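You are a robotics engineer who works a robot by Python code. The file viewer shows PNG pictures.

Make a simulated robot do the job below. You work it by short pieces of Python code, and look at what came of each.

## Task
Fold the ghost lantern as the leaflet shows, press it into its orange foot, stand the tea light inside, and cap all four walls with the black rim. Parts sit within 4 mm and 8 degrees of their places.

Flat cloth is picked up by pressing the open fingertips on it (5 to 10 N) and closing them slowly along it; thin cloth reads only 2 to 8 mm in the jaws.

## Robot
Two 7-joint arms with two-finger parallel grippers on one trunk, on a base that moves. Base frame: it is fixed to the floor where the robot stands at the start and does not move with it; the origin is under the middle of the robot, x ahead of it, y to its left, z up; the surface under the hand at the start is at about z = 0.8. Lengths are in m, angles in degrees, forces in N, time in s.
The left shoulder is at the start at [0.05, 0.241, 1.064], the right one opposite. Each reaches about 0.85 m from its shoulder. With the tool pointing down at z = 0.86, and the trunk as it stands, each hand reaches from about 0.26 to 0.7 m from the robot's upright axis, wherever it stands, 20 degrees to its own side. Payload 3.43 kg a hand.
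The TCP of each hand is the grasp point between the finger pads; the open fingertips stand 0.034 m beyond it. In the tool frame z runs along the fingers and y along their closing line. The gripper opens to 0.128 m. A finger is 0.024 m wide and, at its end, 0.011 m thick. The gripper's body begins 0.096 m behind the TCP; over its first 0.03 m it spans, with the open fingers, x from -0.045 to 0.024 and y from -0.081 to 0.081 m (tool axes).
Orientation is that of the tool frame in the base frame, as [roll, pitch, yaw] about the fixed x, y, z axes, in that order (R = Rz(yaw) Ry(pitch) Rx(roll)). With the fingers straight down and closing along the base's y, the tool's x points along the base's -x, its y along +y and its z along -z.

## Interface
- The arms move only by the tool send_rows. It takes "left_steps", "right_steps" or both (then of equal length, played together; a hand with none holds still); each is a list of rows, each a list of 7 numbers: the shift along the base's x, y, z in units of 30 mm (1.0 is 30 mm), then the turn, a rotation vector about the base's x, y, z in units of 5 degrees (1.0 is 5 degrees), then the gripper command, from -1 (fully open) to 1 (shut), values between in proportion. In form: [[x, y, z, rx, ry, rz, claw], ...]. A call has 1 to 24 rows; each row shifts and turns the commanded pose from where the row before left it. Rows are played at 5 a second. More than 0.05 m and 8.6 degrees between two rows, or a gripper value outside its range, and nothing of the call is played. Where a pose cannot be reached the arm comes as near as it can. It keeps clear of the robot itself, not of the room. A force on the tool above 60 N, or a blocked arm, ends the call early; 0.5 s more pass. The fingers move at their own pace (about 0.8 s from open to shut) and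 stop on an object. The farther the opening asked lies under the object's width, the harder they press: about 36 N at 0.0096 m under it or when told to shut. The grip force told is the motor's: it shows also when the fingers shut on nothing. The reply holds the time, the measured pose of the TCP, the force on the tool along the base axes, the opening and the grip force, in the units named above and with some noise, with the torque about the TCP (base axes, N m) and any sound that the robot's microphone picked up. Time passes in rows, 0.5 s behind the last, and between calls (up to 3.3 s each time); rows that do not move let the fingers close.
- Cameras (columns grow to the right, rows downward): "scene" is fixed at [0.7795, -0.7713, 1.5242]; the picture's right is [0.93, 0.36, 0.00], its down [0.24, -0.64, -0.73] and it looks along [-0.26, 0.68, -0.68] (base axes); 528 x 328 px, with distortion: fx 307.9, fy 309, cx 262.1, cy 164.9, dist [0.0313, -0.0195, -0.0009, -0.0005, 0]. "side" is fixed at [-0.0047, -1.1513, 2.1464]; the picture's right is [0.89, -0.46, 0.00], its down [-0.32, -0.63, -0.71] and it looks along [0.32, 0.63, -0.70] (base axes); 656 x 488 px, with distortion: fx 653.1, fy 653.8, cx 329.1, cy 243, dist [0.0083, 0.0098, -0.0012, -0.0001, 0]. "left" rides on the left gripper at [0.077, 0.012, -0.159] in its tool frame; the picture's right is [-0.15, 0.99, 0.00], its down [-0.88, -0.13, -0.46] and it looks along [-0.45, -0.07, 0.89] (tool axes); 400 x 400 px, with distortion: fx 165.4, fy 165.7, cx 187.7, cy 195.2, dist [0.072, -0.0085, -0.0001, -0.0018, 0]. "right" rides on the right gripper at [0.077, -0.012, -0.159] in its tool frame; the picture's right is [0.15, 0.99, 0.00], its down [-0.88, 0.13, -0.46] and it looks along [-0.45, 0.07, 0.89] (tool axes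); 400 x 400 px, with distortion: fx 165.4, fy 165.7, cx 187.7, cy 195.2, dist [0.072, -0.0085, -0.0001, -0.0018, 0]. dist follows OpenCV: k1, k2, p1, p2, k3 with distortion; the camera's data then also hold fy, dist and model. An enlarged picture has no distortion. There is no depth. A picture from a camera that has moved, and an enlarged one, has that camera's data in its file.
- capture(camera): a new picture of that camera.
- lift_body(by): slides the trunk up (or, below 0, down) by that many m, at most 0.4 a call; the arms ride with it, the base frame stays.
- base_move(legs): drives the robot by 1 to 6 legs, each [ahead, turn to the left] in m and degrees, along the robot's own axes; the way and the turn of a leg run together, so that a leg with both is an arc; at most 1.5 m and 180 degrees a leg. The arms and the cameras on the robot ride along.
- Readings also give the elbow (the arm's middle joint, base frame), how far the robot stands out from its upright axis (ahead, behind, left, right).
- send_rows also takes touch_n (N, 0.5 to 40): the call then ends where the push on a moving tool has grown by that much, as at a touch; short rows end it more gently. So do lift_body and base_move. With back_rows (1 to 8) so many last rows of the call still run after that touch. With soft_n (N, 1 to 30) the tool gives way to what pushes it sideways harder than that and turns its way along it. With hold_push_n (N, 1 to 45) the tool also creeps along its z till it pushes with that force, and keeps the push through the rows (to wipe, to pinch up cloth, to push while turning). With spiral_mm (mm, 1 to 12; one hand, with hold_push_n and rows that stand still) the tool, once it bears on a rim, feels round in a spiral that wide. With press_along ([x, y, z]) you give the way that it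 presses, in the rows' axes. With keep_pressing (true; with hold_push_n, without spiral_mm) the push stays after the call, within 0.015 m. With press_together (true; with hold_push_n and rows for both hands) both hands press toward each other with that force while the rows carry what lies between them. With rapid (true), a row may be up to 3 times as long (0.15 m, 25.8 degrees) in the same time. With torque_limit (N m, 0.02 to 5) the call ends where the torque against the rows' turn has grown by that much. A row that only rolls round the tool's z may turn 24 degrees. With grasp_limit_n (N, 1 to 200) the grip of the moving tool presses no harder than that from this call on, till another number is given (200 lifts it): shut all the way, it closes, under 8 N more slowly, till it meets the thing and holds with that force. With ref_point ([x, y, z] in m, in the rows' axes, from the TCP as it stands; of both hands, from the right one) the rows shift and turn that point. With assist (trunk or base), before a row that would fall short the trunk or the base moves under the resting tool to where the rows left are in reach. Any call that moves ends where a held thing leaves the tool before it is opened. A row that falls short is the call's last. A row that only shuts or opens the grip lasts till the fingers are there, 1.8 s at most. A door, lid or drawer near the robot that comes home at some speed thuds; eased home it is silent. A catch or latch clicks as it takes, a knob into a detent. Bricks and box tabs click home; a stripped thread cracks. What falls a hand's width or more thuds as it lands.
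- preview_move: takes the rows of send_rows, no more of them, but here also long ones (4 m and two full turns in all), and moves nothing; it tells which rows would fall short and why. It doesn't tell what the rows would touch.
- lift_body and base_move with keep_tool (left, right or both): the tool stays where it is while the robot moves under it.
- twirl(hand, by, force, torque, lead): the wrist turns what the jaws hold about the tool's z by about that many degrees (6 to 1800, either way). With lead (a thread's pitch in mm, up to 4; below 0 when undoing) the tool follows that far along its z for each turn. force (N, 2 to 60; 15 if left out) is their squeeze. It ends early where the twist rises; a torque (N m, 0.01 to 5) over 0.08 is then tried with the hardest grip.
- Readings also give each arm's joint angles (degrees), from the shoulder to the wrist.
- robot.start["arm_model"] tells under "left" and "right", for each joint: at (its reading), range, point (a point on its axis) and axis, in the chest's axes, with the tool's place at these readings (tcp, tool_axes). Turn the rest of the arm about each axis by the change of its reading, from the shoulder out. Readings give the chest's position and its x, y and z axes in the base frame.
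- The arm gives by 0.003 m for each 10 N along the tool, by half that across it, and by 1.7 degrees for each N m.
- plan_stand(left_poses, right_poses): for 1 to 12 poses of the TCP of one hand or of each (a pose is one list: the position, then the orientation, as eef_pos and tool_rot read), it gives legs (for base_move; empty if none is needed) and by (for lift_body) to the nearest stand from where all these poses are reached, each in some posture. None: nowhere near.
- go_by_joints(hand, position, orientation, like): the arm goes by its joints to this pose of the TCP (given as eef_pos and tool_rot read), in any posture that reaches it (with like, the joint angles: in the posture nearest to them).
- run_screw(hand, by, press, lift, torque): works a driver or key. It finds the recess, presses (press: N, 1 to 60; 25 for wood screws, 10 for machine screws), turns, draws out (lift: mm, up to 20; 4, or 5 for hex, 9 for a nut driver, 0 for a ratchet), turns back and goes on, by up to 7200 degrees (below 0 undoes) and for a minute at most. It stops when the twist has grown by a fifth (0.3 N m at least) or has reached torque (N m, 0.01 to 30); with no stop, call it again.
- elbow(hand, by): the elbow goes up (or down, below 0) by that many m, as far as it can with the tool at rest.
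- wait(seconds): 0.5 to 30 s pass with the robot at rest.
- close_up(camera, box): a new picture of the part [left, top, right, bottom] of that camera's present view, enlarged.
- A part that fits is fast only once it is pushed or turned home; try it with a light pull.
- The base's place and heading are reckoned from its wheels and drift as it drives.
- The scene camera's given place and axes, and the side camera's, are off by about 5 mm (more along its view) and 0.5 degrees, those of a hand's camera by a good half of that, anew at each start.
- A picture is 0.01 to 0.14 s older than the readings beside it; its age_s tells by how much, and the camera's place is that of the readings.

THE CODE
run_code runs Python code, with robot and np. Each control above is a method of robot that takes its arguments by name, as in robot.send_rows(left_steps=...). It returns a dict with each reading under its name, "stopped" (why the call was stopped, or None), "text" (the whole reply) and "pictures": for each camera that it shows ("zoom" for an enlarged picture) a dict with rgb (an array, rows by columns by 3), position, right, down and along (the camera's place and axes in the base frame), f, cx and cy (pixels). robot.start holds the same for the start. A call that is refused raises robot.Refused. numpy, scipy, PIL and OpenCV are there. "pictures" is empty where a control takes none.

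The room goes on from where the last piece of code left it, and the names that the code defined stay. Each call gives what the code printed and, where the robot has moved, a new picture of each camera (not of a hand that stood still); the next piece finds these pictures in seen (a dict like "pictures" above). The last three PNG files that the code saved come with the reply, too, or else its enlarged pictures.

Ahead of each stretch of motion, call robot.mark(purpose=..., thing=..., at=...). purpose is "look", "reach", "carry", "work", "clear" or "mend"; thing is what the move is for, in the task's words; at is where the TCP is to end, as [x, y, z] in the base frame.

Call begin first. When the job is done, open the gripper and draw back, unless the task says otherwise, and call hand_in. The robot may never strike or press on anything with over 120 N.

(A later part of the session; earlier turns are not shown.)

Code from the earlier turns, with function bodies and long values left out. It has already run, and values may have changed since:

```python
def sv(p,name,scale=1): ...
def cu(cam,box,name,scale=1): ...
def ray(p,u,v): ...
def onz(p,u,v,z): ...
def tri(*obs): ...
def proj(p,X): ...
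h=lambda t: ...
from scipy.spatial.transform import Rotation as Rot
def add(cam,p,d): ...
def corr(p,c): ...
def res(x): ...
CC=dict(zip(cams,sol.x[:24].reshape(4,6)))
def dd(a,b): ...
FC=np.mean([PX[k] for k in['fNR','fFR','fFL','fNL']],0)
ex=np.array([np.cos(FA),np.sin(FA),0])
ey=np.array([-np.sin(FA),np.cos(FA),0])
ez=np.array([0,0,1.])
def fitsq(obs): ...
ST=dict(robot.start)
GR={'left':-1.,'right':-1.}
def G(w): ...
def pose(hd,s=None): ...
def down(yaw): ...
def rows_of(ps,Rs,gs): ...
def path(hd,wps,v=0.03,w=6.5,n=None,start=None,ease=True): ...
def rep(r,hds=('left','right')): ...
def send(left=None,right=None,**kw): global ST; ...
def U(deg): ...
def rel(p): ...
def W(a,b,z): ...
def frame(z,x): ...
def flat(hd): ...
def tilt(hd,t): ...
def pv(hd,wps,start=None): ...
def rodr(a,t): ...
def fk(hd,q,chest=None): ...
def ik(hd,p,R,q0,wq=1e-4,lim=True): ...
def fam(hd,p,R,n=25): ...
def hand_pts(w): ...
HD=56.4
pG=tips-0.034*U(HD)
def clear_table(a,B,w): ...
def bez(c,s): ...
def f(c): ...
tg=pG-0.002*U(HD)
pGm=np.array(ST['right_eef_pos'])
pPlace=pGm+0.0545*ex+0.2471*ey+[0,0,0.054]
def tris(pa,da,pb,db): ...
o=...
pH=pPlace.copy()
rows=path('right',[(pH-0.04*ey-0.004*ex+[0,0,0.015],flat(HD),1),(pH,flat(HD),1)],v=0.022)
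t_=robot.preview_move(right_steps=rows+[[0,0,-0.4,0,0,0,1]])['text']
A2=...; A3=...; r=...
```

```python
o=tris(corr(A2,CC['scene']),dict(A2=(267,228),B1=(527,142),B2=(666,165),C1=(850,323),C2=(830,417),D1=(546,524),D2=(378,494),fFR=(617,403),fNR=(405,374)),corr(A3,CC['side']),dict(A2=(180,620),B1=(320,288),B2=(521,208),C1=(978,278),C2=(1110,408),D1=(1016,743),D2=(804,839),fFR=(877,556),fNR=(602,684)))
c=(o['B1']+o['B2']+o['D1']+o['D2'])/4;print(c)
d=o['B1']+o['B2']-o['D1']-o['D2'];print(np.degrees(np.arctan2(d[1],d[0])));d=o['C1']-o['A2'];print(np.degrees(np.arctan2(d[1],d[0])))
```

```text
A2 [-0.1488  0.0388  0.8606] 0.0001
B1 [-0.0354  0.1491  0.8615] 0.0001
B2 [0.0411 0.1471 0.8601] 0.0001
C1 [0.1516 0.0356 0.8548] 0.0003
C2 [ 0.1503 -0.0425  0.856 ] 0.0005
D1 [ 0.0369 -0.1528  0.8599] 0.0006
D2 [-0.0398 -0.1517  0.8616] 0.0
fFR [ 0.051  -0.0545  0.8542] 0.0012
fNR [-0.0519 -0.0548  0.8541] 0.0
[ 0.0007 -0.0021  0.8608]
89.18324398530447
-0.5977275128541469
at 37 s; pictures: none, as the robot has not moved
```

```python
p,R=pose('right'); Rz=Rot.from_euler('z',0.7,degrees=True); c=W(0,0,p[2])
tg=c+Rz.apply(p-c)-0.001*ex+[0,0,-0.007]
robot.mark(purpose='carry',thing='ghost lantern sheet',at=[float(v) for v in tg])
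ll=path('left',[(W(0,0.015,0.93),down(187.4),1),(W(0,-0.001,0.902),down(187.4),1)],v=0.028)
rr=path('right',[(tg,Rz*R,1)],n=4); rr+=[[0,0,0,0,0,0,1]]*(len(ll)-4)
t_=robot.preview_move(left_steps=ll,right_steps=rr)['text'];print(t_)
if t_.startswith('every'):
    r=send(left=ll,right=rr)
    robot.mark(purpose='reach',thing='ghost lantern floor panel',at=[float(v) for v in W(0,-0.001,0.889)])
    r=send(left=[[0,0,-0.004/0.03,0,0,0,1]]*2+[[0,0,-0.001/0.03,0,0,0,1]]*7,touch_n=2.5)
    rep(r,['right'])
    A2=cu('scene',[215,80,335,170],'a.png',2)
    A3=cu('side',[222,175,357,285],'b.png',2)
    A1=cu('left',[110,100,270,250],'c.png',2)
```

```text
every row is in reach
t 39.9 stopped None
left [0.5031, 0.0943, 0.9009] [180.0, -0.3, -172.7] F [0.9, -0.2, 0.5] T [0.02, 0.01, 0.01] open 0.0002 ff 28.1 q [102.2, 23.0, -94.4, 83.3, -78.7, 91.9, -112.7]
right [0.3663, 0.0489, 0.8568] [90.0, 0.0, 146.6] F [0.6, -0.1, -0.1] T [0.0, 0.03, 0.03] open 0.0019 ff 36.0 q [55.5, 43.7, -104.1, 130.1, -57.5, -38.5, -163.2]
  | left joints allow a turn about the tool's z of: [60.0, -300.0] | right joints allow a turn about the tool's z of: [360.0, -30.0]
t 42.0 stopped stopped in row 8 (left hand): the force on the tool changed by as much as was asked; the commanded pose now lies on the row's line, as far along as the tool got
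left [0.5028, 0.0963, 0.8897] [180.0, -0.4, -172.7] F [-0.8, -0.6, 0.1] T [0.01, 0.01, 0.01] open 0.0002 ff 27.5 q [101.2, 23.4, -94.8, 84.0, -79.5, 90.8, -112.4]
  | left joints allow a turn about the tool's z of: [60.0, -290.0] | stopped in row 8 (left hand): the force on the tool changed by as much as was asked; the commanded pose now lies on the row's line, as far along as the tool got
t 42.0 stopped stopped in row 8 (left hand): the force on the tool changed by as much as was asked; the commanded pose now lies on the row's line, as far along as the tool got
right [0.3675, 0.0483, 0.8557] [90.1, -0.1, 146.6] F [-0.3, -0.6, -1.1] T [0.0, 0.06, 0.05] open 0.0019 ff 36.2 q [55.4, 43.7, -104.2, 130.0, -57.7, -38.5, -163.1]
  | left joints allow a turn about the tool's z of: [60.0, -290.0] | stopped in row 8 (left hand): the force on the tool changed by as much as was asked; the commanded pose now lies on the row's line, as far along as the tool got
at 42 s; pictures: scene, right, left, side, a.png, b.png, c.png
```

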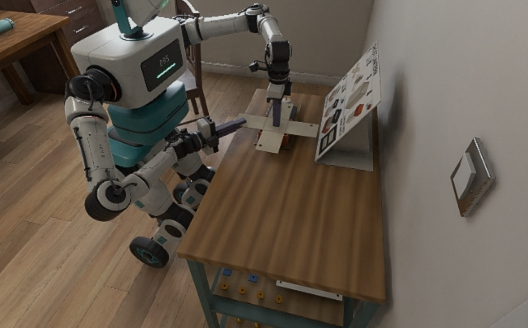

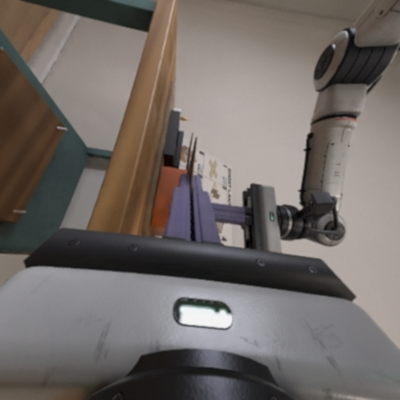

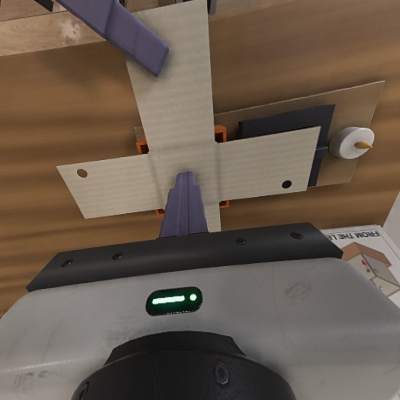

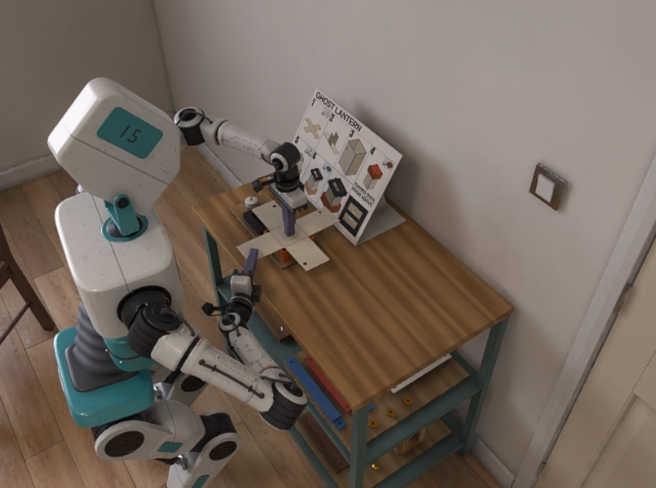

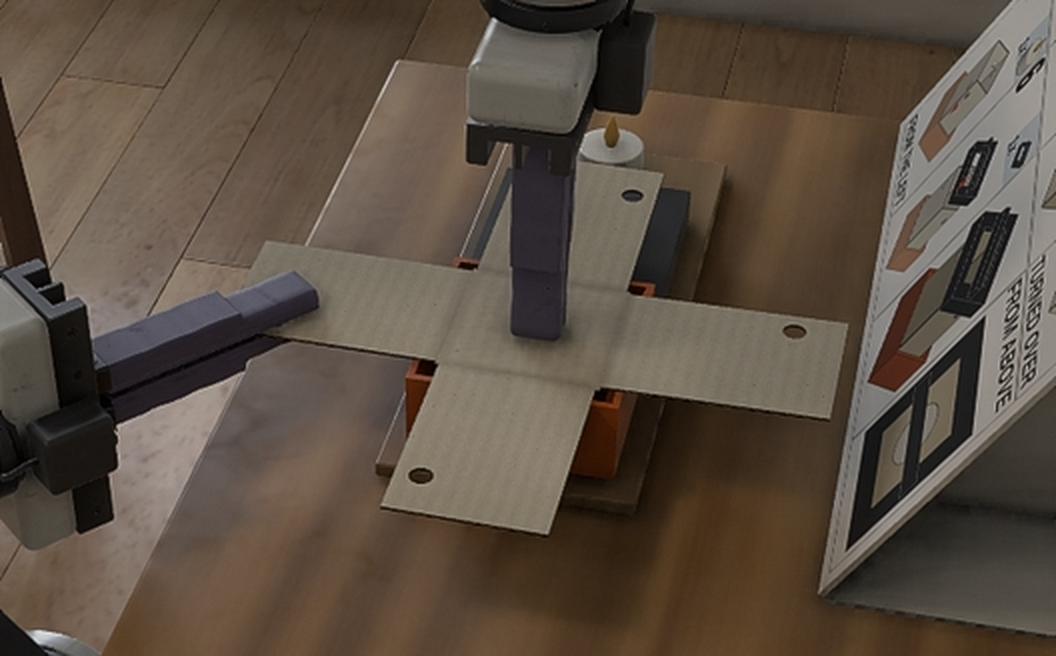

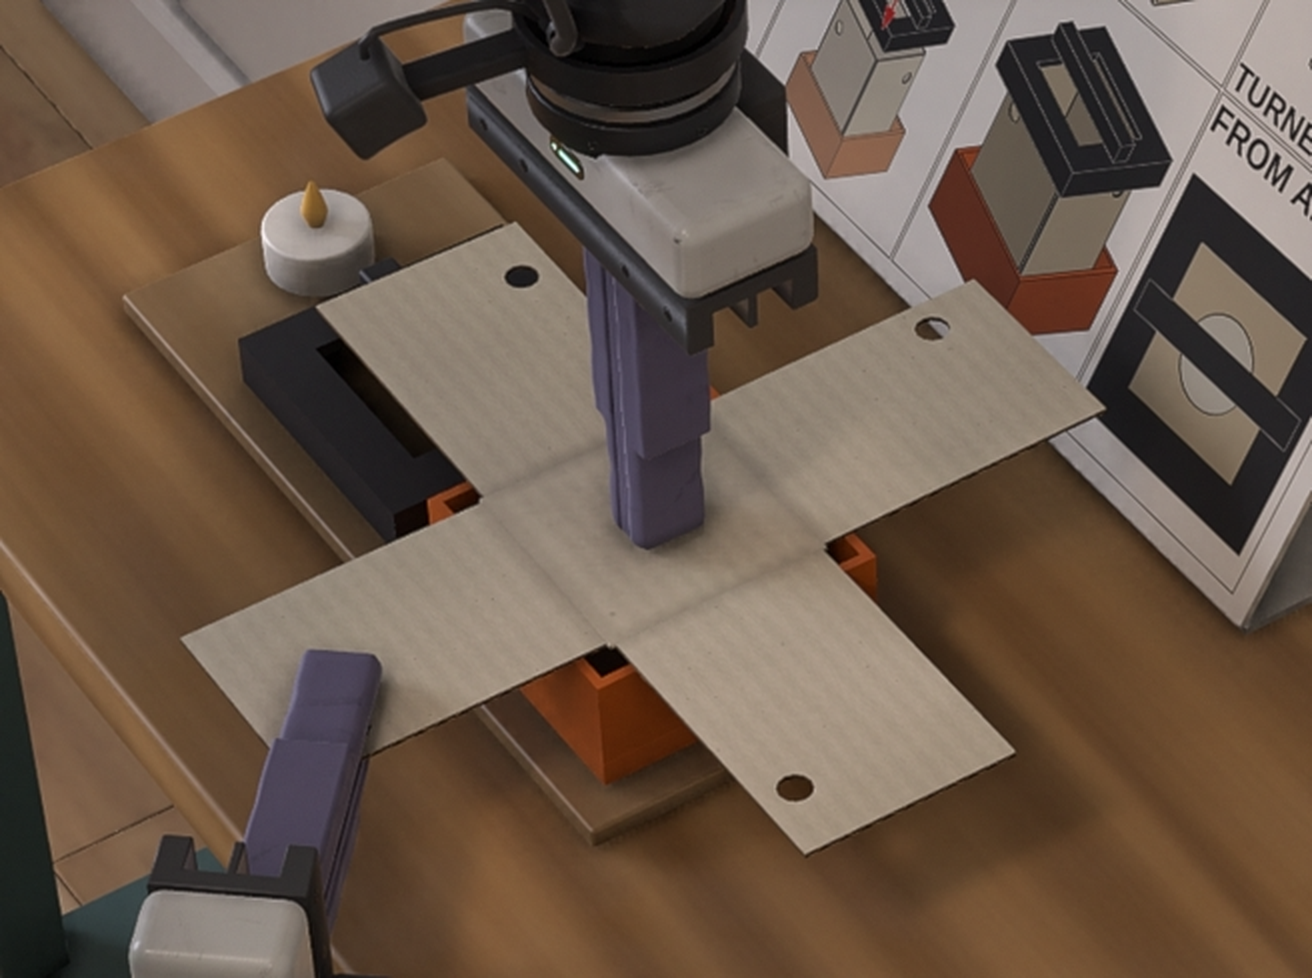

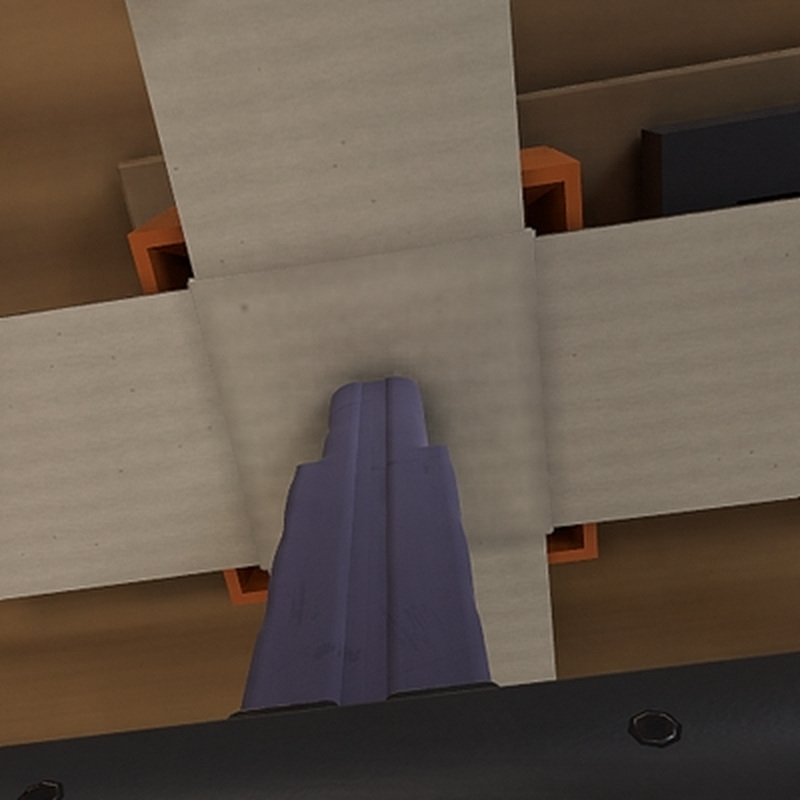

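```python
a1=A1
fo=[onz(a1,*h(uv),0.8535) for uv in [(129,236),(580,161),(598,557),(232,604)]]
sh=[onz(a1,*h(uv),0.8555) for uv in [(187,279),(533,227),(554,532),(260,569)]]
print([rel(x)[:2] for x in fo],[rel(x)[:2] for x in sh]);print(rel(np.mean(fo,0)),rel(np.mean(sh,0)))
def HR(hdg,t,roll):
    z=U(7.4+hdg)*np.cos(np.radians(t))-ez*np.sin(np.radians(t))
    return frame(z,U(97.4+hdg))*Rot.from_euler('z',roll,degrees=True)
def TP(a,b,z,hdg,t,roll,w):
    R=HR(hdg,t,roll);return (W(a/1000,b/1000,z)-R.apply([0,0,0.034]),R,G(w/1000))
print(HR(0,0,90).as_matrix())
def boxpts(lo,hi,d=0.005):
    g=[np.linspace(l,u,max(2,int((u-l)/d)+1)) for l,u in zip(lo,hi)];P=np.stack(np.meshgrid(*g,indexing='ij'),-1)
    m=np.ones(P.shape[:3],bool);m[1:-1,1:-1,1:-1]=False;return P[m]
def hand_cloud(w):
    c={}
    f=np.r_[boxpts([-.012,w/2,-.004],[.012,w/2+.011,.034],.003),boxpts([-.013,w/2,-.096],[.013,w/2+.016,-.004],.004)]
    c['fing']=np.r_[f,f*[1,-1,1]]
    c['body']=np.r_[boxpts([-.024,-.081,-.145],[.024,.081,-.096],.008),boxpts([-.046,-.025,-.145],[-.024,.025,-.096]),boxpts([-.04,-.04,-.28],[.04,.04,-.145],.015)]
    c['cam']=boxpts([.06,-.032,-.197],[.107,.032,-.152],.01)
    return c
OB={'AC':([-.15,-.0385,.8535],[.15,.0385,.8555]),'BD':([-.0385,-.15,.8535],[.0385,.15,.8555]),'foot':([-.052,-.052,.8],[.052,.052,.8535]),'rim':([-.052,.078,.8],[.052,.182,.8265]),'table':([-.153,-.53,.77],[.37,.33,.807]),'Lcam':([-.107,-.01,1.04],[-.04,.035,1.09]),'Lbody':([-.024,-.081,.985],[.046,.081,1.035]),'Lwrist':([-.045,-.045,1.035],[.045,.045,1.17])}
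def clearance(hd,rows,OB,start=None):
    p,R=start or pose(hd);best={};w0=(1-GR[hd])*.064
    for i,r_ in enumerate(rows):
        w1=(1-r_[6])*.064
        for s in (.5,1):
            pp=p+np.array(r_[:3])*.03*s;RR=Rot.from_rotvec(np.array(r_[3:6])*5*s,degrees=True)*R
            for w in (w0,w1):
              for nm,P in hand_cloud(w).items():
                X=RR.apply(P)+pp;X=np.c_[(X-FC)@ex,(X-FC)@ey,X[:,2]]
                for k,(lo,hi) in OB.items():
                    d=np.linalg.norm(np.maximum(np.maximum(np.array(lo)-X,X-np.array(hi)),0),axis=1).min()
                    if d<0.02: best.setdefault((nm,k),{});best[(nm,k)][i]=min(best[(nm,k)].get(i,99),int(round(d*1000)))
        p,R,w0=pp,RR,w1
    for k,v in best.items(): print(k,v)
print(rel(pose('right')[0]+pose('right')[1].apply([0,0,.034])))
wp=[TP(-163,-56,0.857,49,0,0,22),TP(-155,-55,0.91,38,14,35,50),TP(-105,-8,0.895,8,30,85,120),TP(-70,0,0.85,0,35,90,120)]
rowsA=[[0,0,0,0,0,0,G(.022)]]+path('right',wp,v=0.02,w=7)
print(len(rowsA));clearance('right',rowsA,OB)
rowsB=path('right',[TP(-25,0,0.827,0,35,90,120)],start=wp[-1],v=0.015);print('B');g_=GR['right'];GR['right']=G(.12);clearance('right',rowsB,OB,start=wp[-1][:2]);GR['right']=g_
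print(robot.preview_move(right_steps=rowsA)['text'])
pv('right',wp+[TP(-25,0,0.827,0,35,90,120),TP(-25,0,0.93,0,14,90,120),TP(-5,0,0.935,0,12,90,120)]);
```

```text
[array([-0.0546, -0.0525]), array([-0.0553,  0.0487]), array([0.0455, 0.0488]), array([ 0.0458, -0.0526])] [array([-0.0437, -0.0415]), array([-0.0434,  0.0374]), array([0.0349, 0.0373]), array([ 0.0346, -0.0418])]
[-0.0047 -0.0019  0.8535] [-0.0044 -0.0022  0.8555]
[[-0.      0.1288  0.9917]
 [ 0.     -0.9917  0.1288]
 [ 1.      0.      0.    ]]
[-0.1181 -0.0034  0.8556]
25
('fing', 'AC') {0: 0, 1: 0, 2: 0, 3: 1, 4: 14, 15: 20, 16: 18, 17: 17, 18: 18, 19: 20, 22: 19, 23: 19}
('fing', 'foot') {24: 15}
B
('fing', 'foot') {0: 12, 1: 8, 2: 8, 3: 8, 4: 8, 5: 8}
('fing', 'BD') {1: 13, 2: 6, 3: 4, 4: 3, 5: 2}
('fing', 'rim') {1: 17, 2: 8, 3: 7, 4: 7, 5: 7}
('fing', 'table') {3: 16, 4: 12, 5: 10}
('body', 'AC') {4: 16, 5: 12}
Traceback (most recent call last):
  File "code28", line 42, in <module>
    print(robot.preview_move(right_steps=rowsA)['text'])
          ~~~~~~~~~~~~~~~~~~^^^^^^^^^^^^^^^^^^^
Refused: the rows must be a list of 1 to 24 entries
at 42 s; pictures: none, as the robot has not moved
```

```python
rowsA=[[0,0,0,0,0,0,G(.022)]]+path('right',wp,v=0.02,w=7,n=22)
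print((np.linalg.norm(np.array(rowsA)[:,3:6],axis=1)*5).max())
print(robot.preview_move(right_steps=rowsA)['text'])
pv('right',wp+[TP(-25,0,0.827,0,35,90,120),TP(-25,0,0.93,0,14,90,120),TP(-5,0,0.935,0,12,90,120)]);
q=ST['right_joint angles']
for p,R,g in wp+[TP(-25,0,0.827,0,35,90,120),TP(-25,0,0.93,0,14,90,120)]:
    q,e=ik('right',p,R,q);pt=fk('right',q)[2];print(q.round(),round(e,4),pt[3].round(2),pt[5].round(2))
```

```text
7.582620976177945
right hand would fall short: row 7, 8, 9, 10, 11, 13, 14, 15, 16, 17, 18, 19, 20, 21, 22, 23 (row 7: joint 4 at its end (1 is at the shoulder); short by 0.004 m and 2.0 degrees; another posture of the arm reaches the last pose; with assist the robot looks for a place from which the rows are in reach)
right hand would fall short: row 2, 3, 4, 5, 6 (row 2: joint 4 at its end (1 is at the shoulder); short by 0.045 m and 28.0 degrees; another posture of the arm reaches the last pose; with assist the robot looks for a place from which the rows are in reach)
[  52.   58. -108.  138.  -72.  -37. -155.] 0.0 [ 0.19 -0.49  0.95] [ 0.2  -0.21  0.86]
[ 102.   28. -139.  144.  -32.  -70. -113.] 0.5515 [ 0.33 -0.37  1.1 ] [ 0.21 -0.15  0.93]
[  78.    1.  -92.  132.   20. -115.  -88.] 0.0 [ 0.35 -0.23  1.  ] [0.17 0.01 1.03]
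[  73.   -2.  -91.  119.   19. -112.  -83.] 0.0 [ 0.34 -0.21  0.97] [0.21 0.06 1.  ]
[  73.    1.  -93.  111.   18. -103.  -85.] 0.0 [ 0.35 -0.22  0.97] [0.26 0.06 0.98]
[  80.   -2.  -98.  118.    4. -112.  -82.] 0.0 [ 0.35 -0.21  1.01] [0.22 0.06 1.  ]
at 42 s; pictures: scene, side
```

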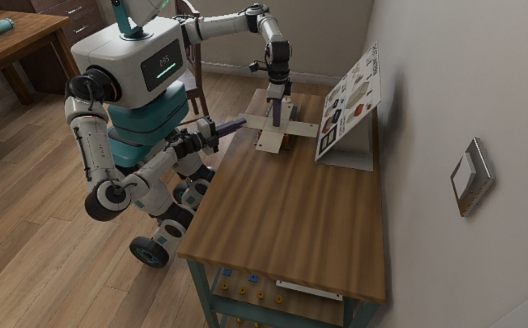

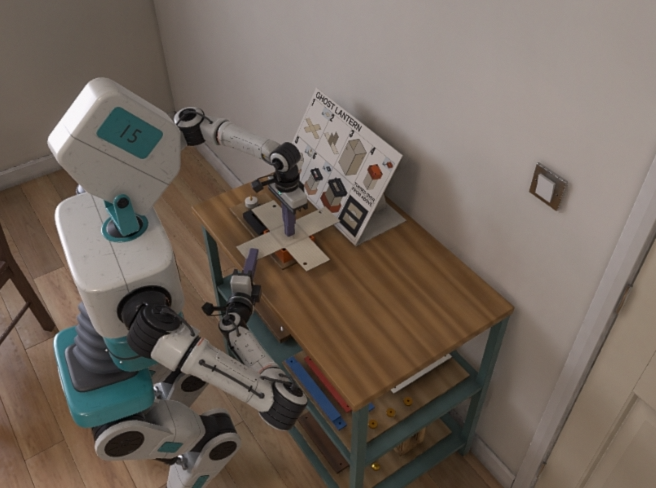

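```python
wp=[TP(-112,-62,0.857,49,0,0,22),TP(-88,-55,0.905,38,12,35,45),TP(-68,-8,0.897,8,28,85,120),TP(-62,0,0.848,0,34,90,120)]
rowsA=[[0,0,0,0,0,0,G(.022)]]+path('right',wp,v=0.02,w=7,n=22)
print((np.linalg.norm(np.array(rowsA)[:,3:6],axis=1)*5).max());clearance('right',rowsA,OB)
print(robot.preview_move(right_steps=rowsA)['text'])
pv('right',wp+[TP(-25,0,0.827,0,35,90,120),TP(-25,0,0.93,0,14,90,120),TP(-5,0,0.935,0,12,90,120)]);
q=ST['right_joint angles']
for p,R,g in wp+[TP(-25,0,0.827,0,35,90,120),TP(-25,0,0.93,0,14,90,120)]:
    q,e=ik('right',p,R,q);pt=fk('right',q)[2];print(q.round(),round(e,4),pt[3].round(2),pt[5].round(2))
```

```text
7.171350477810155
('fing', 'AC') {0: 0, 1: 0, 2: 0, 3: 2, 4: 13, 5: 15, 6: 12, 7: 10, 8: 16, 10: 17, 11: 13, 12: 11, 13: 11, 14: 11, 15: 13, 16: 14, 17: 17, 20: 19, 21: 18}
('fing', 'foot') {21: 14, 22: 10}
('fing', 'BD') {22: 17}
every row is in reach
every row is in reach
[  56.   56. -103.  131.  -71.  -31. -148.] 0.0 [ 0.2  -0.49  0.95] [ 0.25 -0.21  0.86]
[  72.   48. -101.  144.  -14.  -53. -149.] 0.0 [ 0.26 -0.46  0.99] [ 0.24 -0.16  0.96]
[  52.    2.  -76.  128.   -5. -111. -120.] 0.0 [ 0.3  -0.23  0.88] [0.21 0.02 1.02]
[  47.   -4.  -77.  118.   -9. -113. -112.] 0.0 [ 0.28 -0.2   0.86] [0.22 0.06 1.  ]
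[  47.   -2.  -74.  111.   -6. -105. -112.] 0.0 [ 0.28 -0.21  0.86] [0.26 0.06 0.98]
[  54.   -2.  -81.  118.  -22. -108. -111.] 0.0 [ 0.3  -0.21  0.88] [0.22 0.06 1.  ]
at 42 s; pictures: scene, side
```

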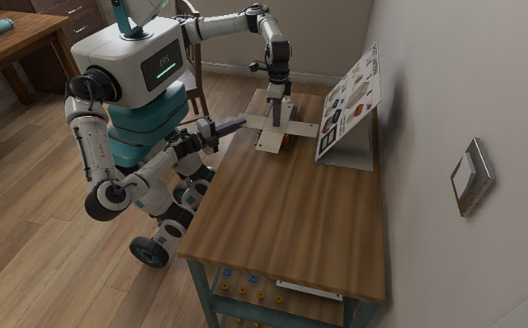

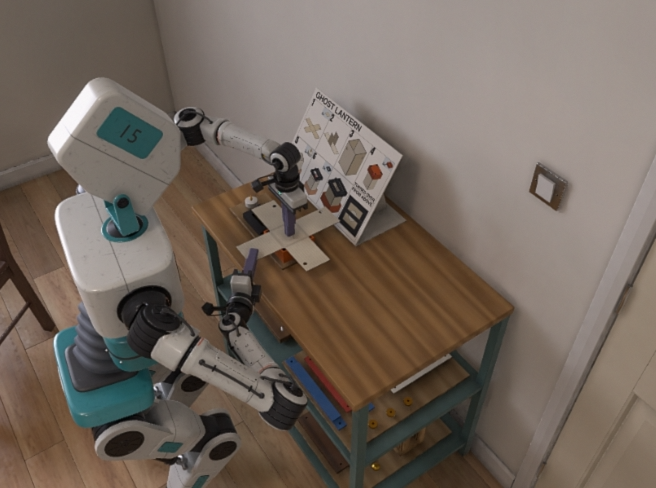

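```python
wp=[TP(-112,-63,0.857,49,0,0,22),TP(-87,-57,0.91,38,11,35,42),TP(-68,-8,0.9,8,28,85,120),TP(-62,-0.5,0.85,0,34,90,120)]
rowsA=[[0,0,0,0,0,0,G(.022)]]+path('right',wp,v=0.02,w=7,n=22)
t_=robot.preview_move(right_steps=rowsA)['text'];print(t_)
if t_.startswith('every'):
    robot.mark(purpose='reach',thing='first two walls of the ghost lantern',at=[float(v) for v in TP(-25,0,0.827,0,35,90,120)[0]])
    r=send(right=rowsA);print(r['right_elbow'],r['chest position']);rep(r,['left'])
    print(rel(pose('right')[0]+pose('right')[1].apply([0,0,.034])))
    A2=cu('scene',[205,70,335,170],'a.png',2)
    A3=cu('right',[100,90,300,260],'b.png',2)
    A1=cu('left',[90,70,280,250],'c.png',2)
```

```text
every row is in reach
t 47.4 stopped None
right [0.4139, 0.0831, 0.8703] [179.9, -56.0, 7.3] F [-0.4, 0.0, 0.4] T [-0.01, 0.03, 0.0] open 0.1195 ff 0.0 q [46.6, -4.5, -75.9, 117.8, -9.3, -113.7, -113.1]
  | right joints allow a turn about the tool's z of: [70.0, -120.0]
[0.278, -0.1997, 0.8563] [0.0005, -0.0004, 1.0619]
t 47.4 stopped None
left [0.5028, 0.0962, 0.8894] [180.0, -0.3, -172.7] F [0.0, 0.3, 0.3] T [0.01, -0.01, 0.03] open 0.0002 ff 28.1 q [101.2, 23.4, -94.8, 84.1, -79.5, 90.8, -112.4]
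  | right joints allow a turn about the tool's z of: [70.0, -120.0]
[-0.0616 -0.0007  0.8513]
at 47 s; pictures: scene, right, side, a.png, b.png, c.png
```

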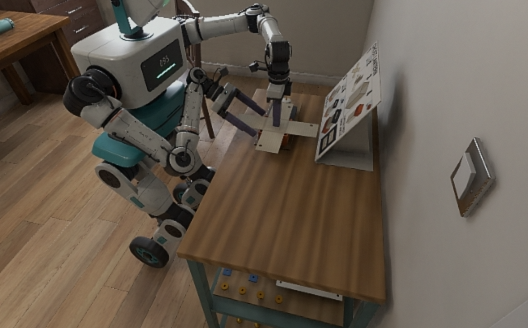

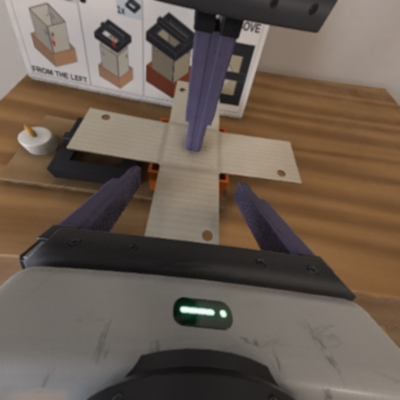

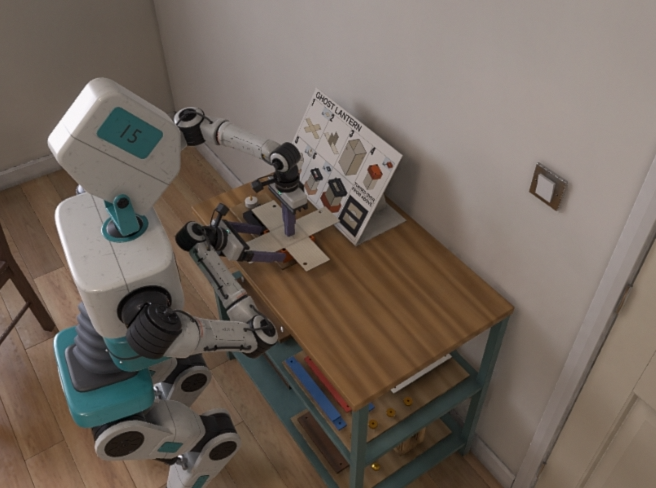

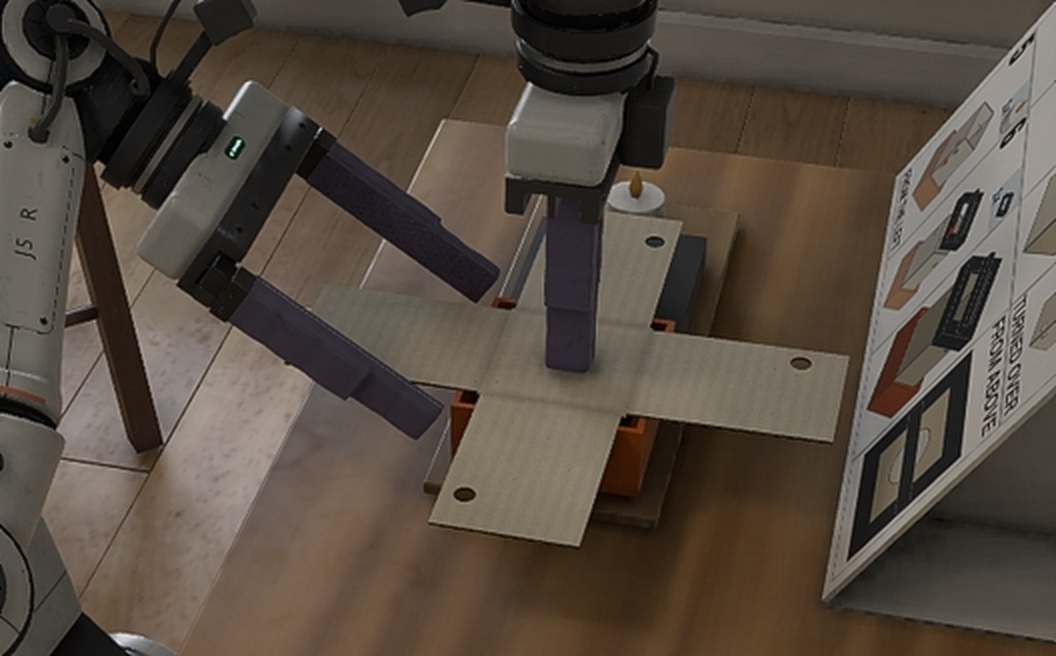

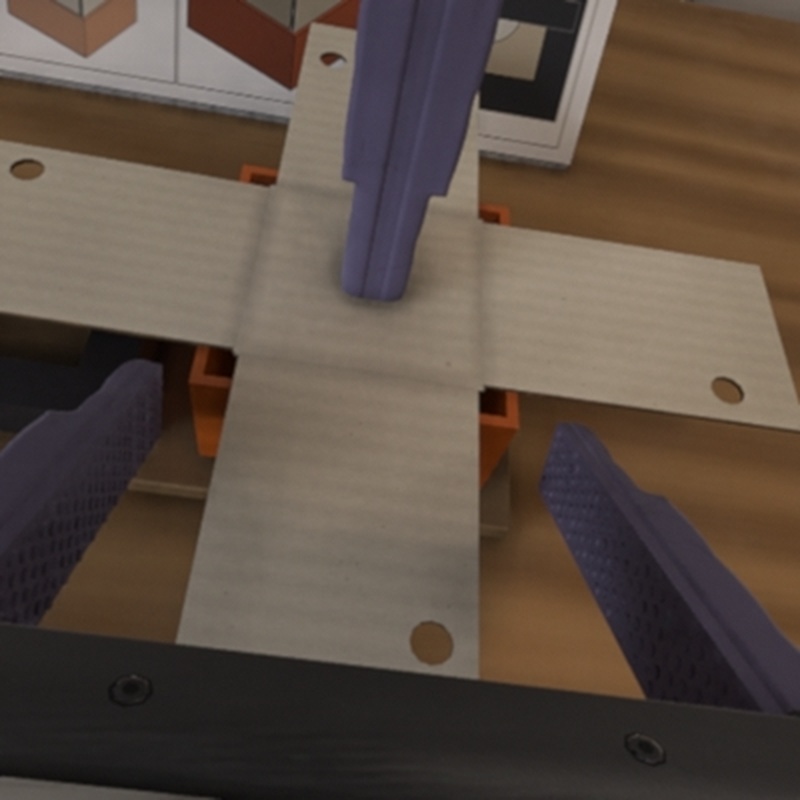

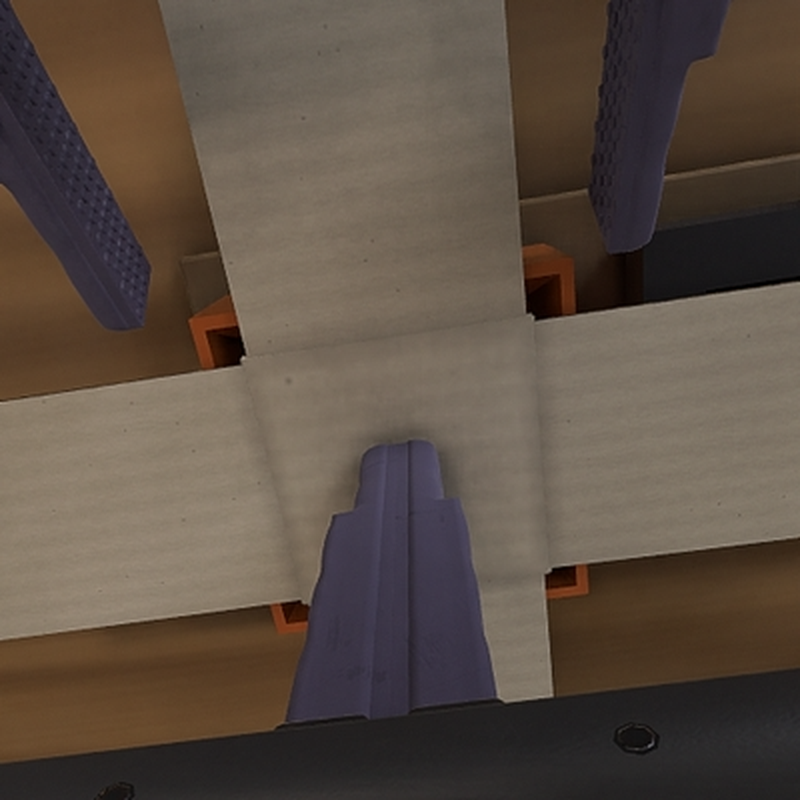

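```python
w1=TP(-24,-0.5,0.827,0,34,90,120)
r=send(right=path('right',[TP(-47,-0.5,0.836,0,34,90,120),w1],n=5))
if not r['stopped'] and np.linalg.norm(r['right_contact_force'])<3:
    w2=TP(-24,-0.5,0.875,0,20,90,120)
    robot.mark(purpose='work',thing='first two walls of the ghost lantern',at=[float(v) for v in TP(-10,0,0.93,0,12,90,120)[0]])
    rr=path('right',[w2],n=9)
    ll=[[0,0,-0.0003/0.03,0,0,0,1]]*2+[[0,0,0,0,0,0,1]]*7
    r=send(right=rr,left=ll)
A2=cu('scene',[205,60,335,160],'a.png',2)
A3=cu('right',[70,60,330,270],'b.png',2)
A1=cu('left',[90,70,280,250],'c.png',2)
```

```text
t 48.7 stopped None
right [0.4516, 0.0883, 0.8458] [-179.6, -56.0, 6.9] F [-0.3, -0.4, 0.4] T [-0.03, -0.02, -0.01] open 0.1195 ff 0.0 q [46.6, -1.9, -74.7, 111.3, -7.8, -104.5, -112.2]
  | right joints allow a turn about the tool's z of: [70.0, -120.0]
t 50.8 stopped None
left [0.5025, 0.0943, 0.8915] [-179.9, -0.3, -172.7] F [1.1, -0.2, 3.0] T [0.0, -0.03, 0.0] open 0.0002 ff 27.8 q [101.3, 23.4, -94.7, 84.0, -79.5, 90.9, -112.5]
right [0.4472, 0.0869, 0.8878] [-179.9, -69.8, 7.6] F [-0.8, 0.4, -1.7] T [0.01, 0.03, -0.02] open 0.12 ff 0.5 q [48.7, -0.7, -81.2, 115.4, -20.1, -104.2, -109.8]
  | left joints allow a turn about the tool's z of: [60.0, -290.0] | right joints allow a turn about the tool's z of: [90.0, -130.0]
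at 51 s; pictures: scene, right, side, a.png, b.png, c.png
```

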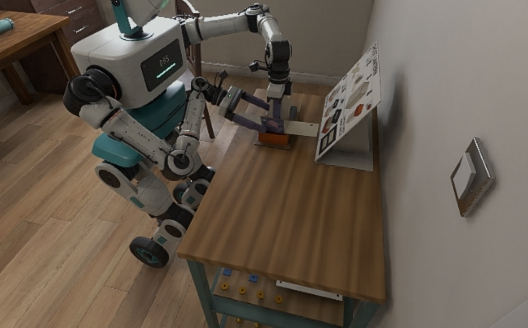

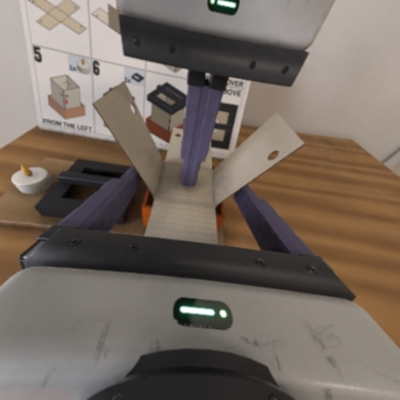

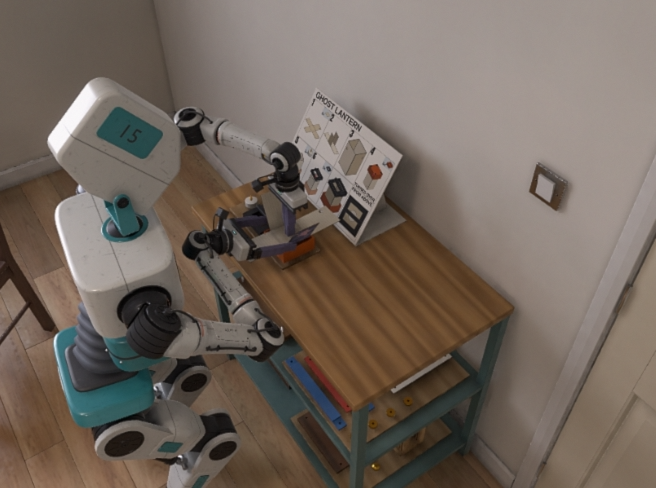

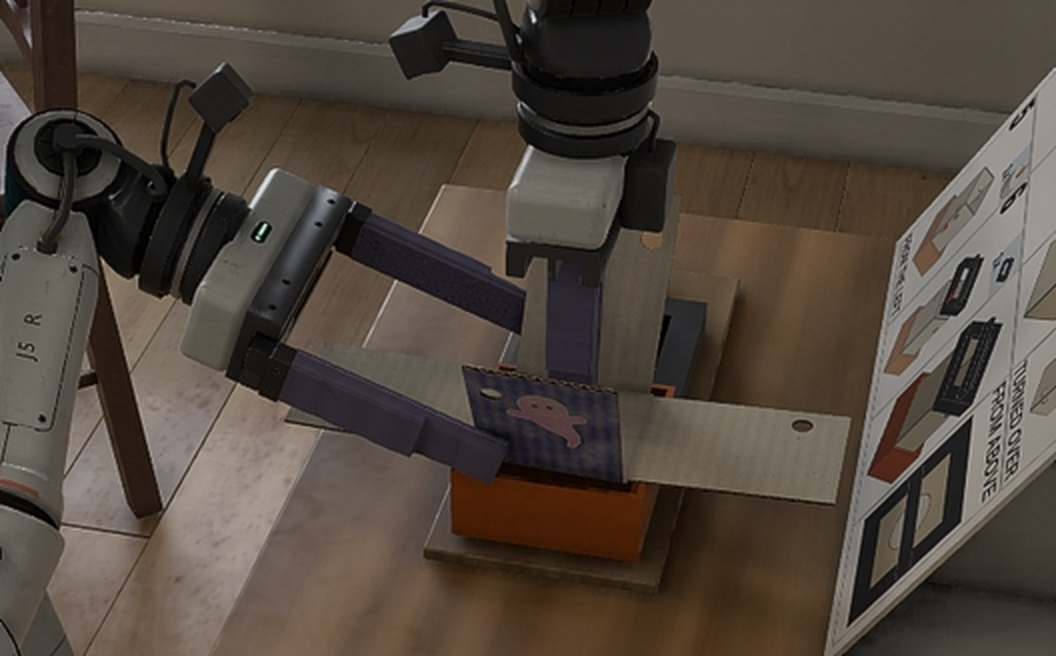

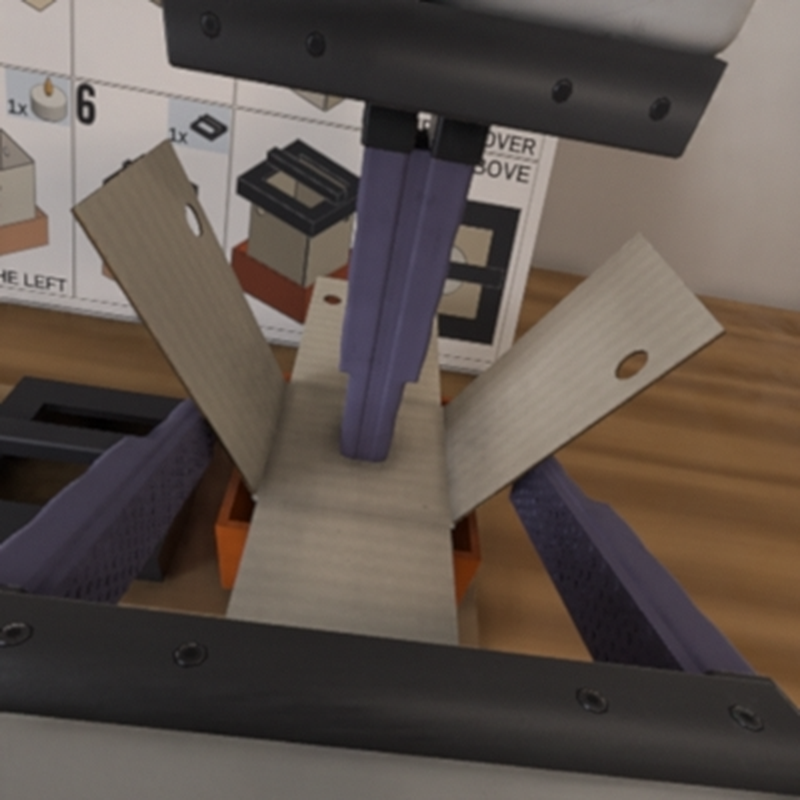

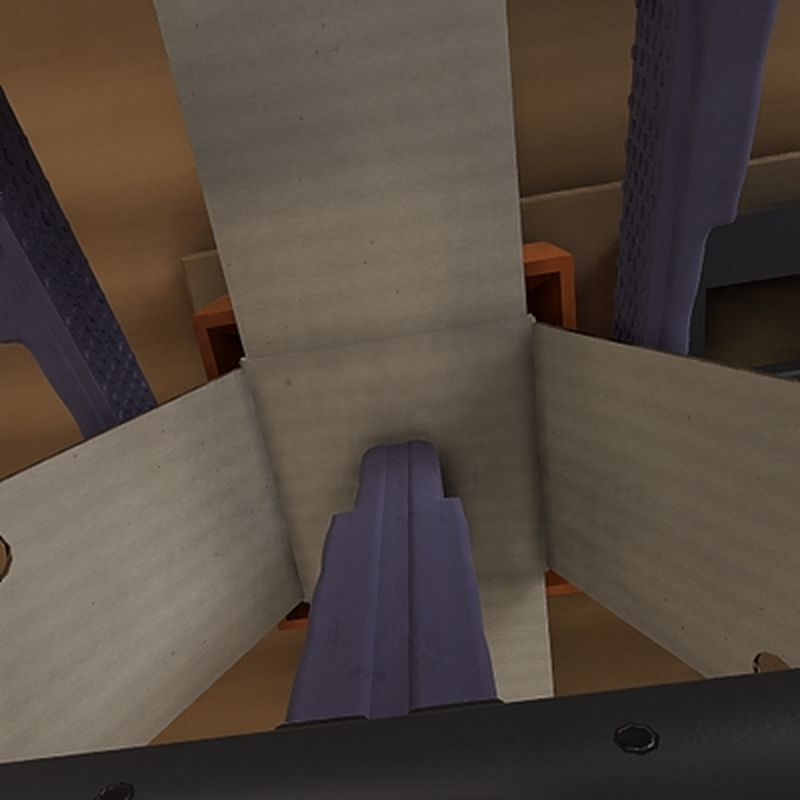

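```python
rr=path('right',[TP(-20,-0.5,0.905,0,15,90,112),TP(-12,-0.5,0.925,0,11,90,92)],n=8)
rr+=[[0,0,0,0,0,0,G(0.08)],[0,0,0,0,0,0,G(0.064)]]
t_=robot.preview_move(right_steps=rr)['text'];print(t_)
if t_.startswith('every'):
    r=send(right=rr);rep(r,['left'])
    A2=cu('right',[100,60,300,260],'a.png',2)
    r=send(right=[[0,0,0,0,0,0,G(0.085)],[0,0,0,0,0,0,G(0.12)]])
    A3=cu('right',[100,60,300,260],'b.png',2)
    A1=cu('scene',[225,70,335,160],'c.png',2)
```

```text
every row is in reach
t 58.9 stopped None
right [0.4577, 0.0883, 0.9302] [180.0, -78.9, 7.5] F [-0.7, -0.8, -0.6] T [0.0, 0.0, -0.03] open 0.0622 ff 0.6 q [52.6, -0.8, -82.7, 115.3, -25.6, -103.2, -109.3]
  | left_mean force: [0.28, -0.33, 0.94] | right_mean force: [-0.26, -0.18, -0.03] | right joints allow a turn about the tool's z of: [100.0, -130.0]
t 58.9 stopped None
left [0.5022, 0.0956, 0.8898] [-179.9, -0.3, -172.7] F [-0.1, -0.7, 0.2] T [-0.01, -0.02, 0.01] open 0.0002 ff 28.3 q [101.2, 23.5, -94.8, 84.1, -79.6, 90.8, -112.4]
  | left_mean force: [0.28, -0.33, 0.94] | right_mean force: [-0.26, -0.18, -0.03] | right joints allow a turn about the tool's z of: [100.0, -130.0]
t 60.1 stopped None
right [0.4577, 0.0883, 0.9303] [180.0, -78.9, 7.5] F [0.1, 0.4, -1.2] T [0.01, -0.02, 0.02] open 0.1199 ff 0.2 q [52.6, -0.8, -82.7, 115.3, -25.6, -103.2, -109.2]
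  | left_mean force: [-0.09, 0.1, 0.88] | right_mean force: [0.38, -0.19, -0.05] | right joints allow a turn about the tool's z of: [100.0, -130.0]
at 60 s; pictures: scene, right, side, a.png, b.png, c.png
```

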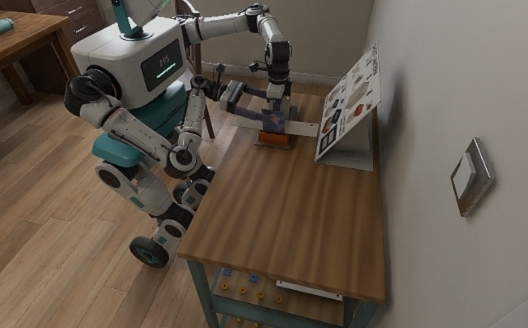

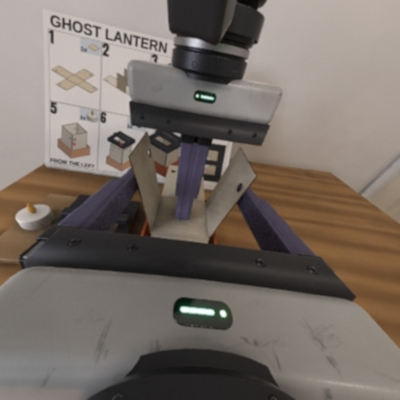

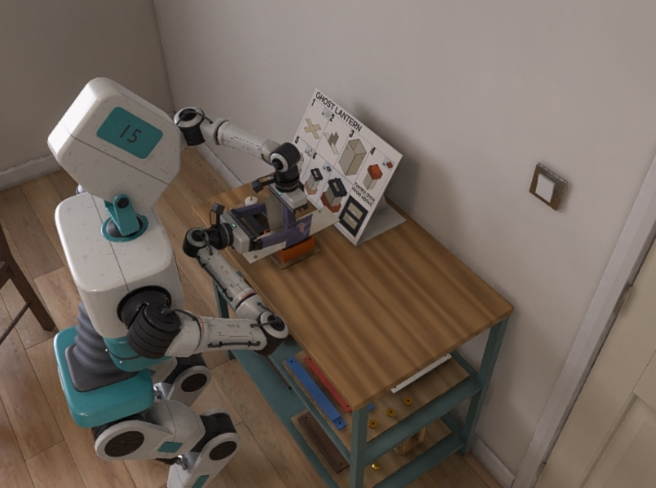

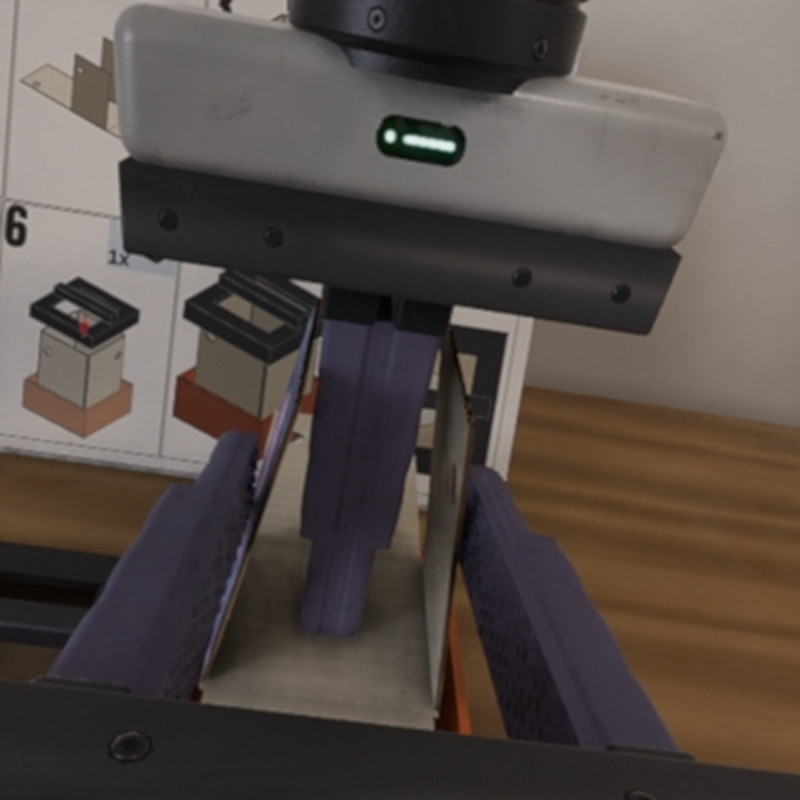

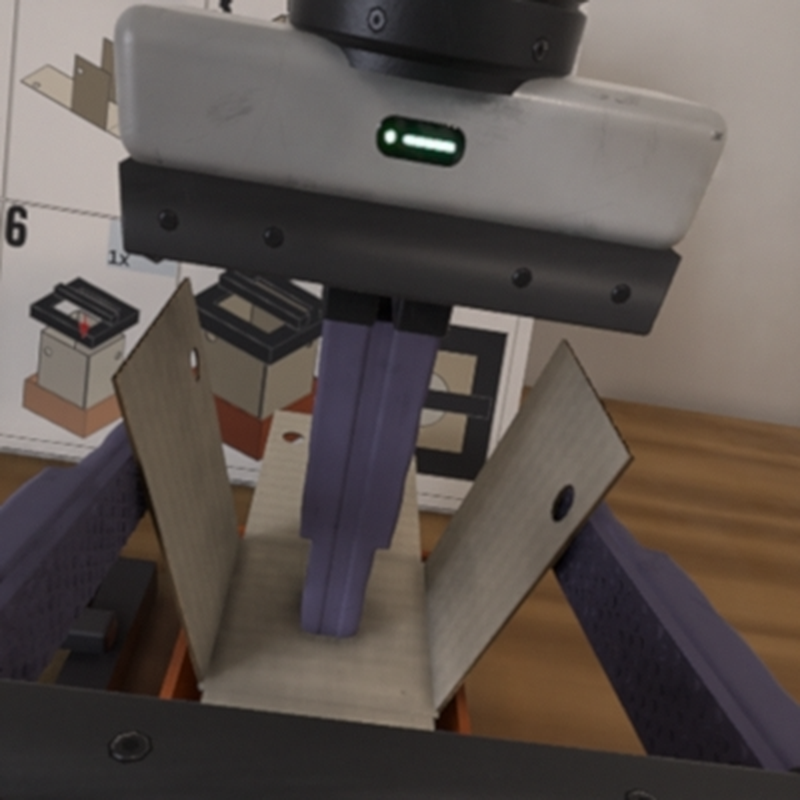

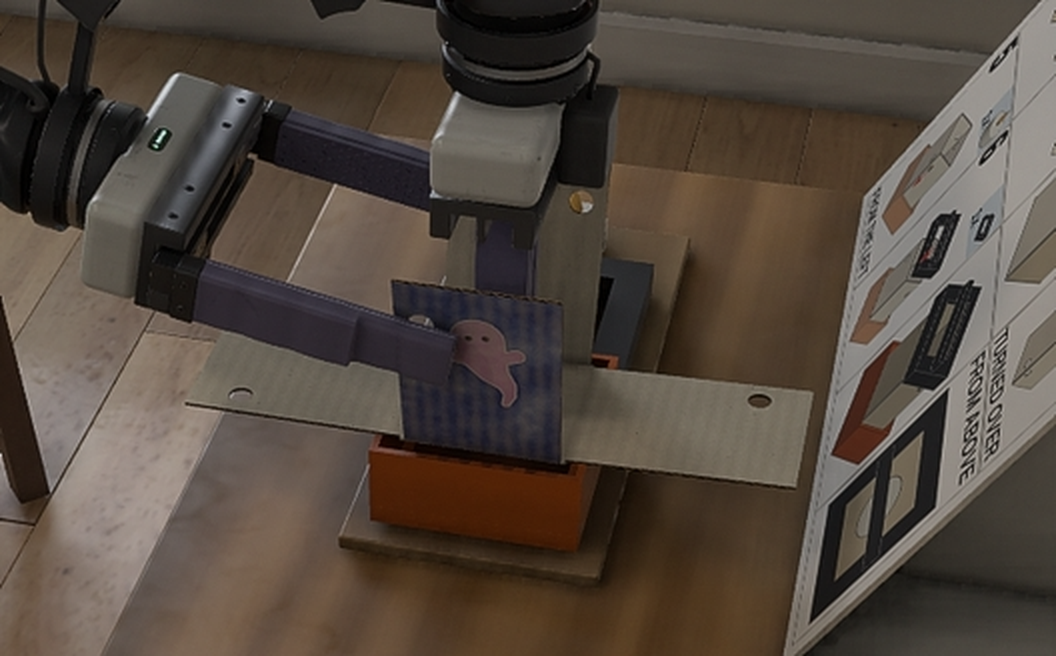

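```python
robot.mark(purpose='work',thing='other two walls of the ghost lantern',at=[float(v) for v in W(0,0,0.871)])
n=10
dz=np.array([0.5,1,1.2,1.5,2,2.3,2.5,2.7,2.7,1.6])/1000
ll=[[0,0,-d/0.03,0,0,0,1] for d in dz]
rr=path('right',[TP(-20,-0.5,0.924,0,11,90,94),TP(-22,-0.5,0.915,0,11,90,94)],n=n)
r=send(left=ll,right=rr,touch_n=25)
A2=cu('right',[100,60,300,260],'a.png',2)
A3=cu('left',[80,50,290,260],'b.png',2)
A1=cu('scene',[225,70,335,160],'c.png',2)
```

```text
t 62.5 stopped None
left [0.5025, 0.0938, 0.8737] [-179.9, -0.2, -172.6] F [-1.1, 0.0, 3.9] T [-0.03, 0.05, 0.04] open 0.0002 ff 28.1 q [99.7, 23.6, -95.4, 84.5, -80.8, 89.3, -112.2]
right [0.4474, 0.0894, 0.921] [-179.8, -79.1, 7.2] F [-0.2, 0.4, 0.3] T [0.03, -0.02, -0.04] open 0.0946 ff 0.5 q [51.6, -0.8, -84.5, 116.0, -27.2, -104.2, -108.4]
  | left joints allow a turn about the tool's z of: [60.0, -290.0] | right joints allow a turn about the tool's z of: [110.0, -130.0]
at 63 s; pictures: scene, right, left, side, a.png, b.png, c.png
```

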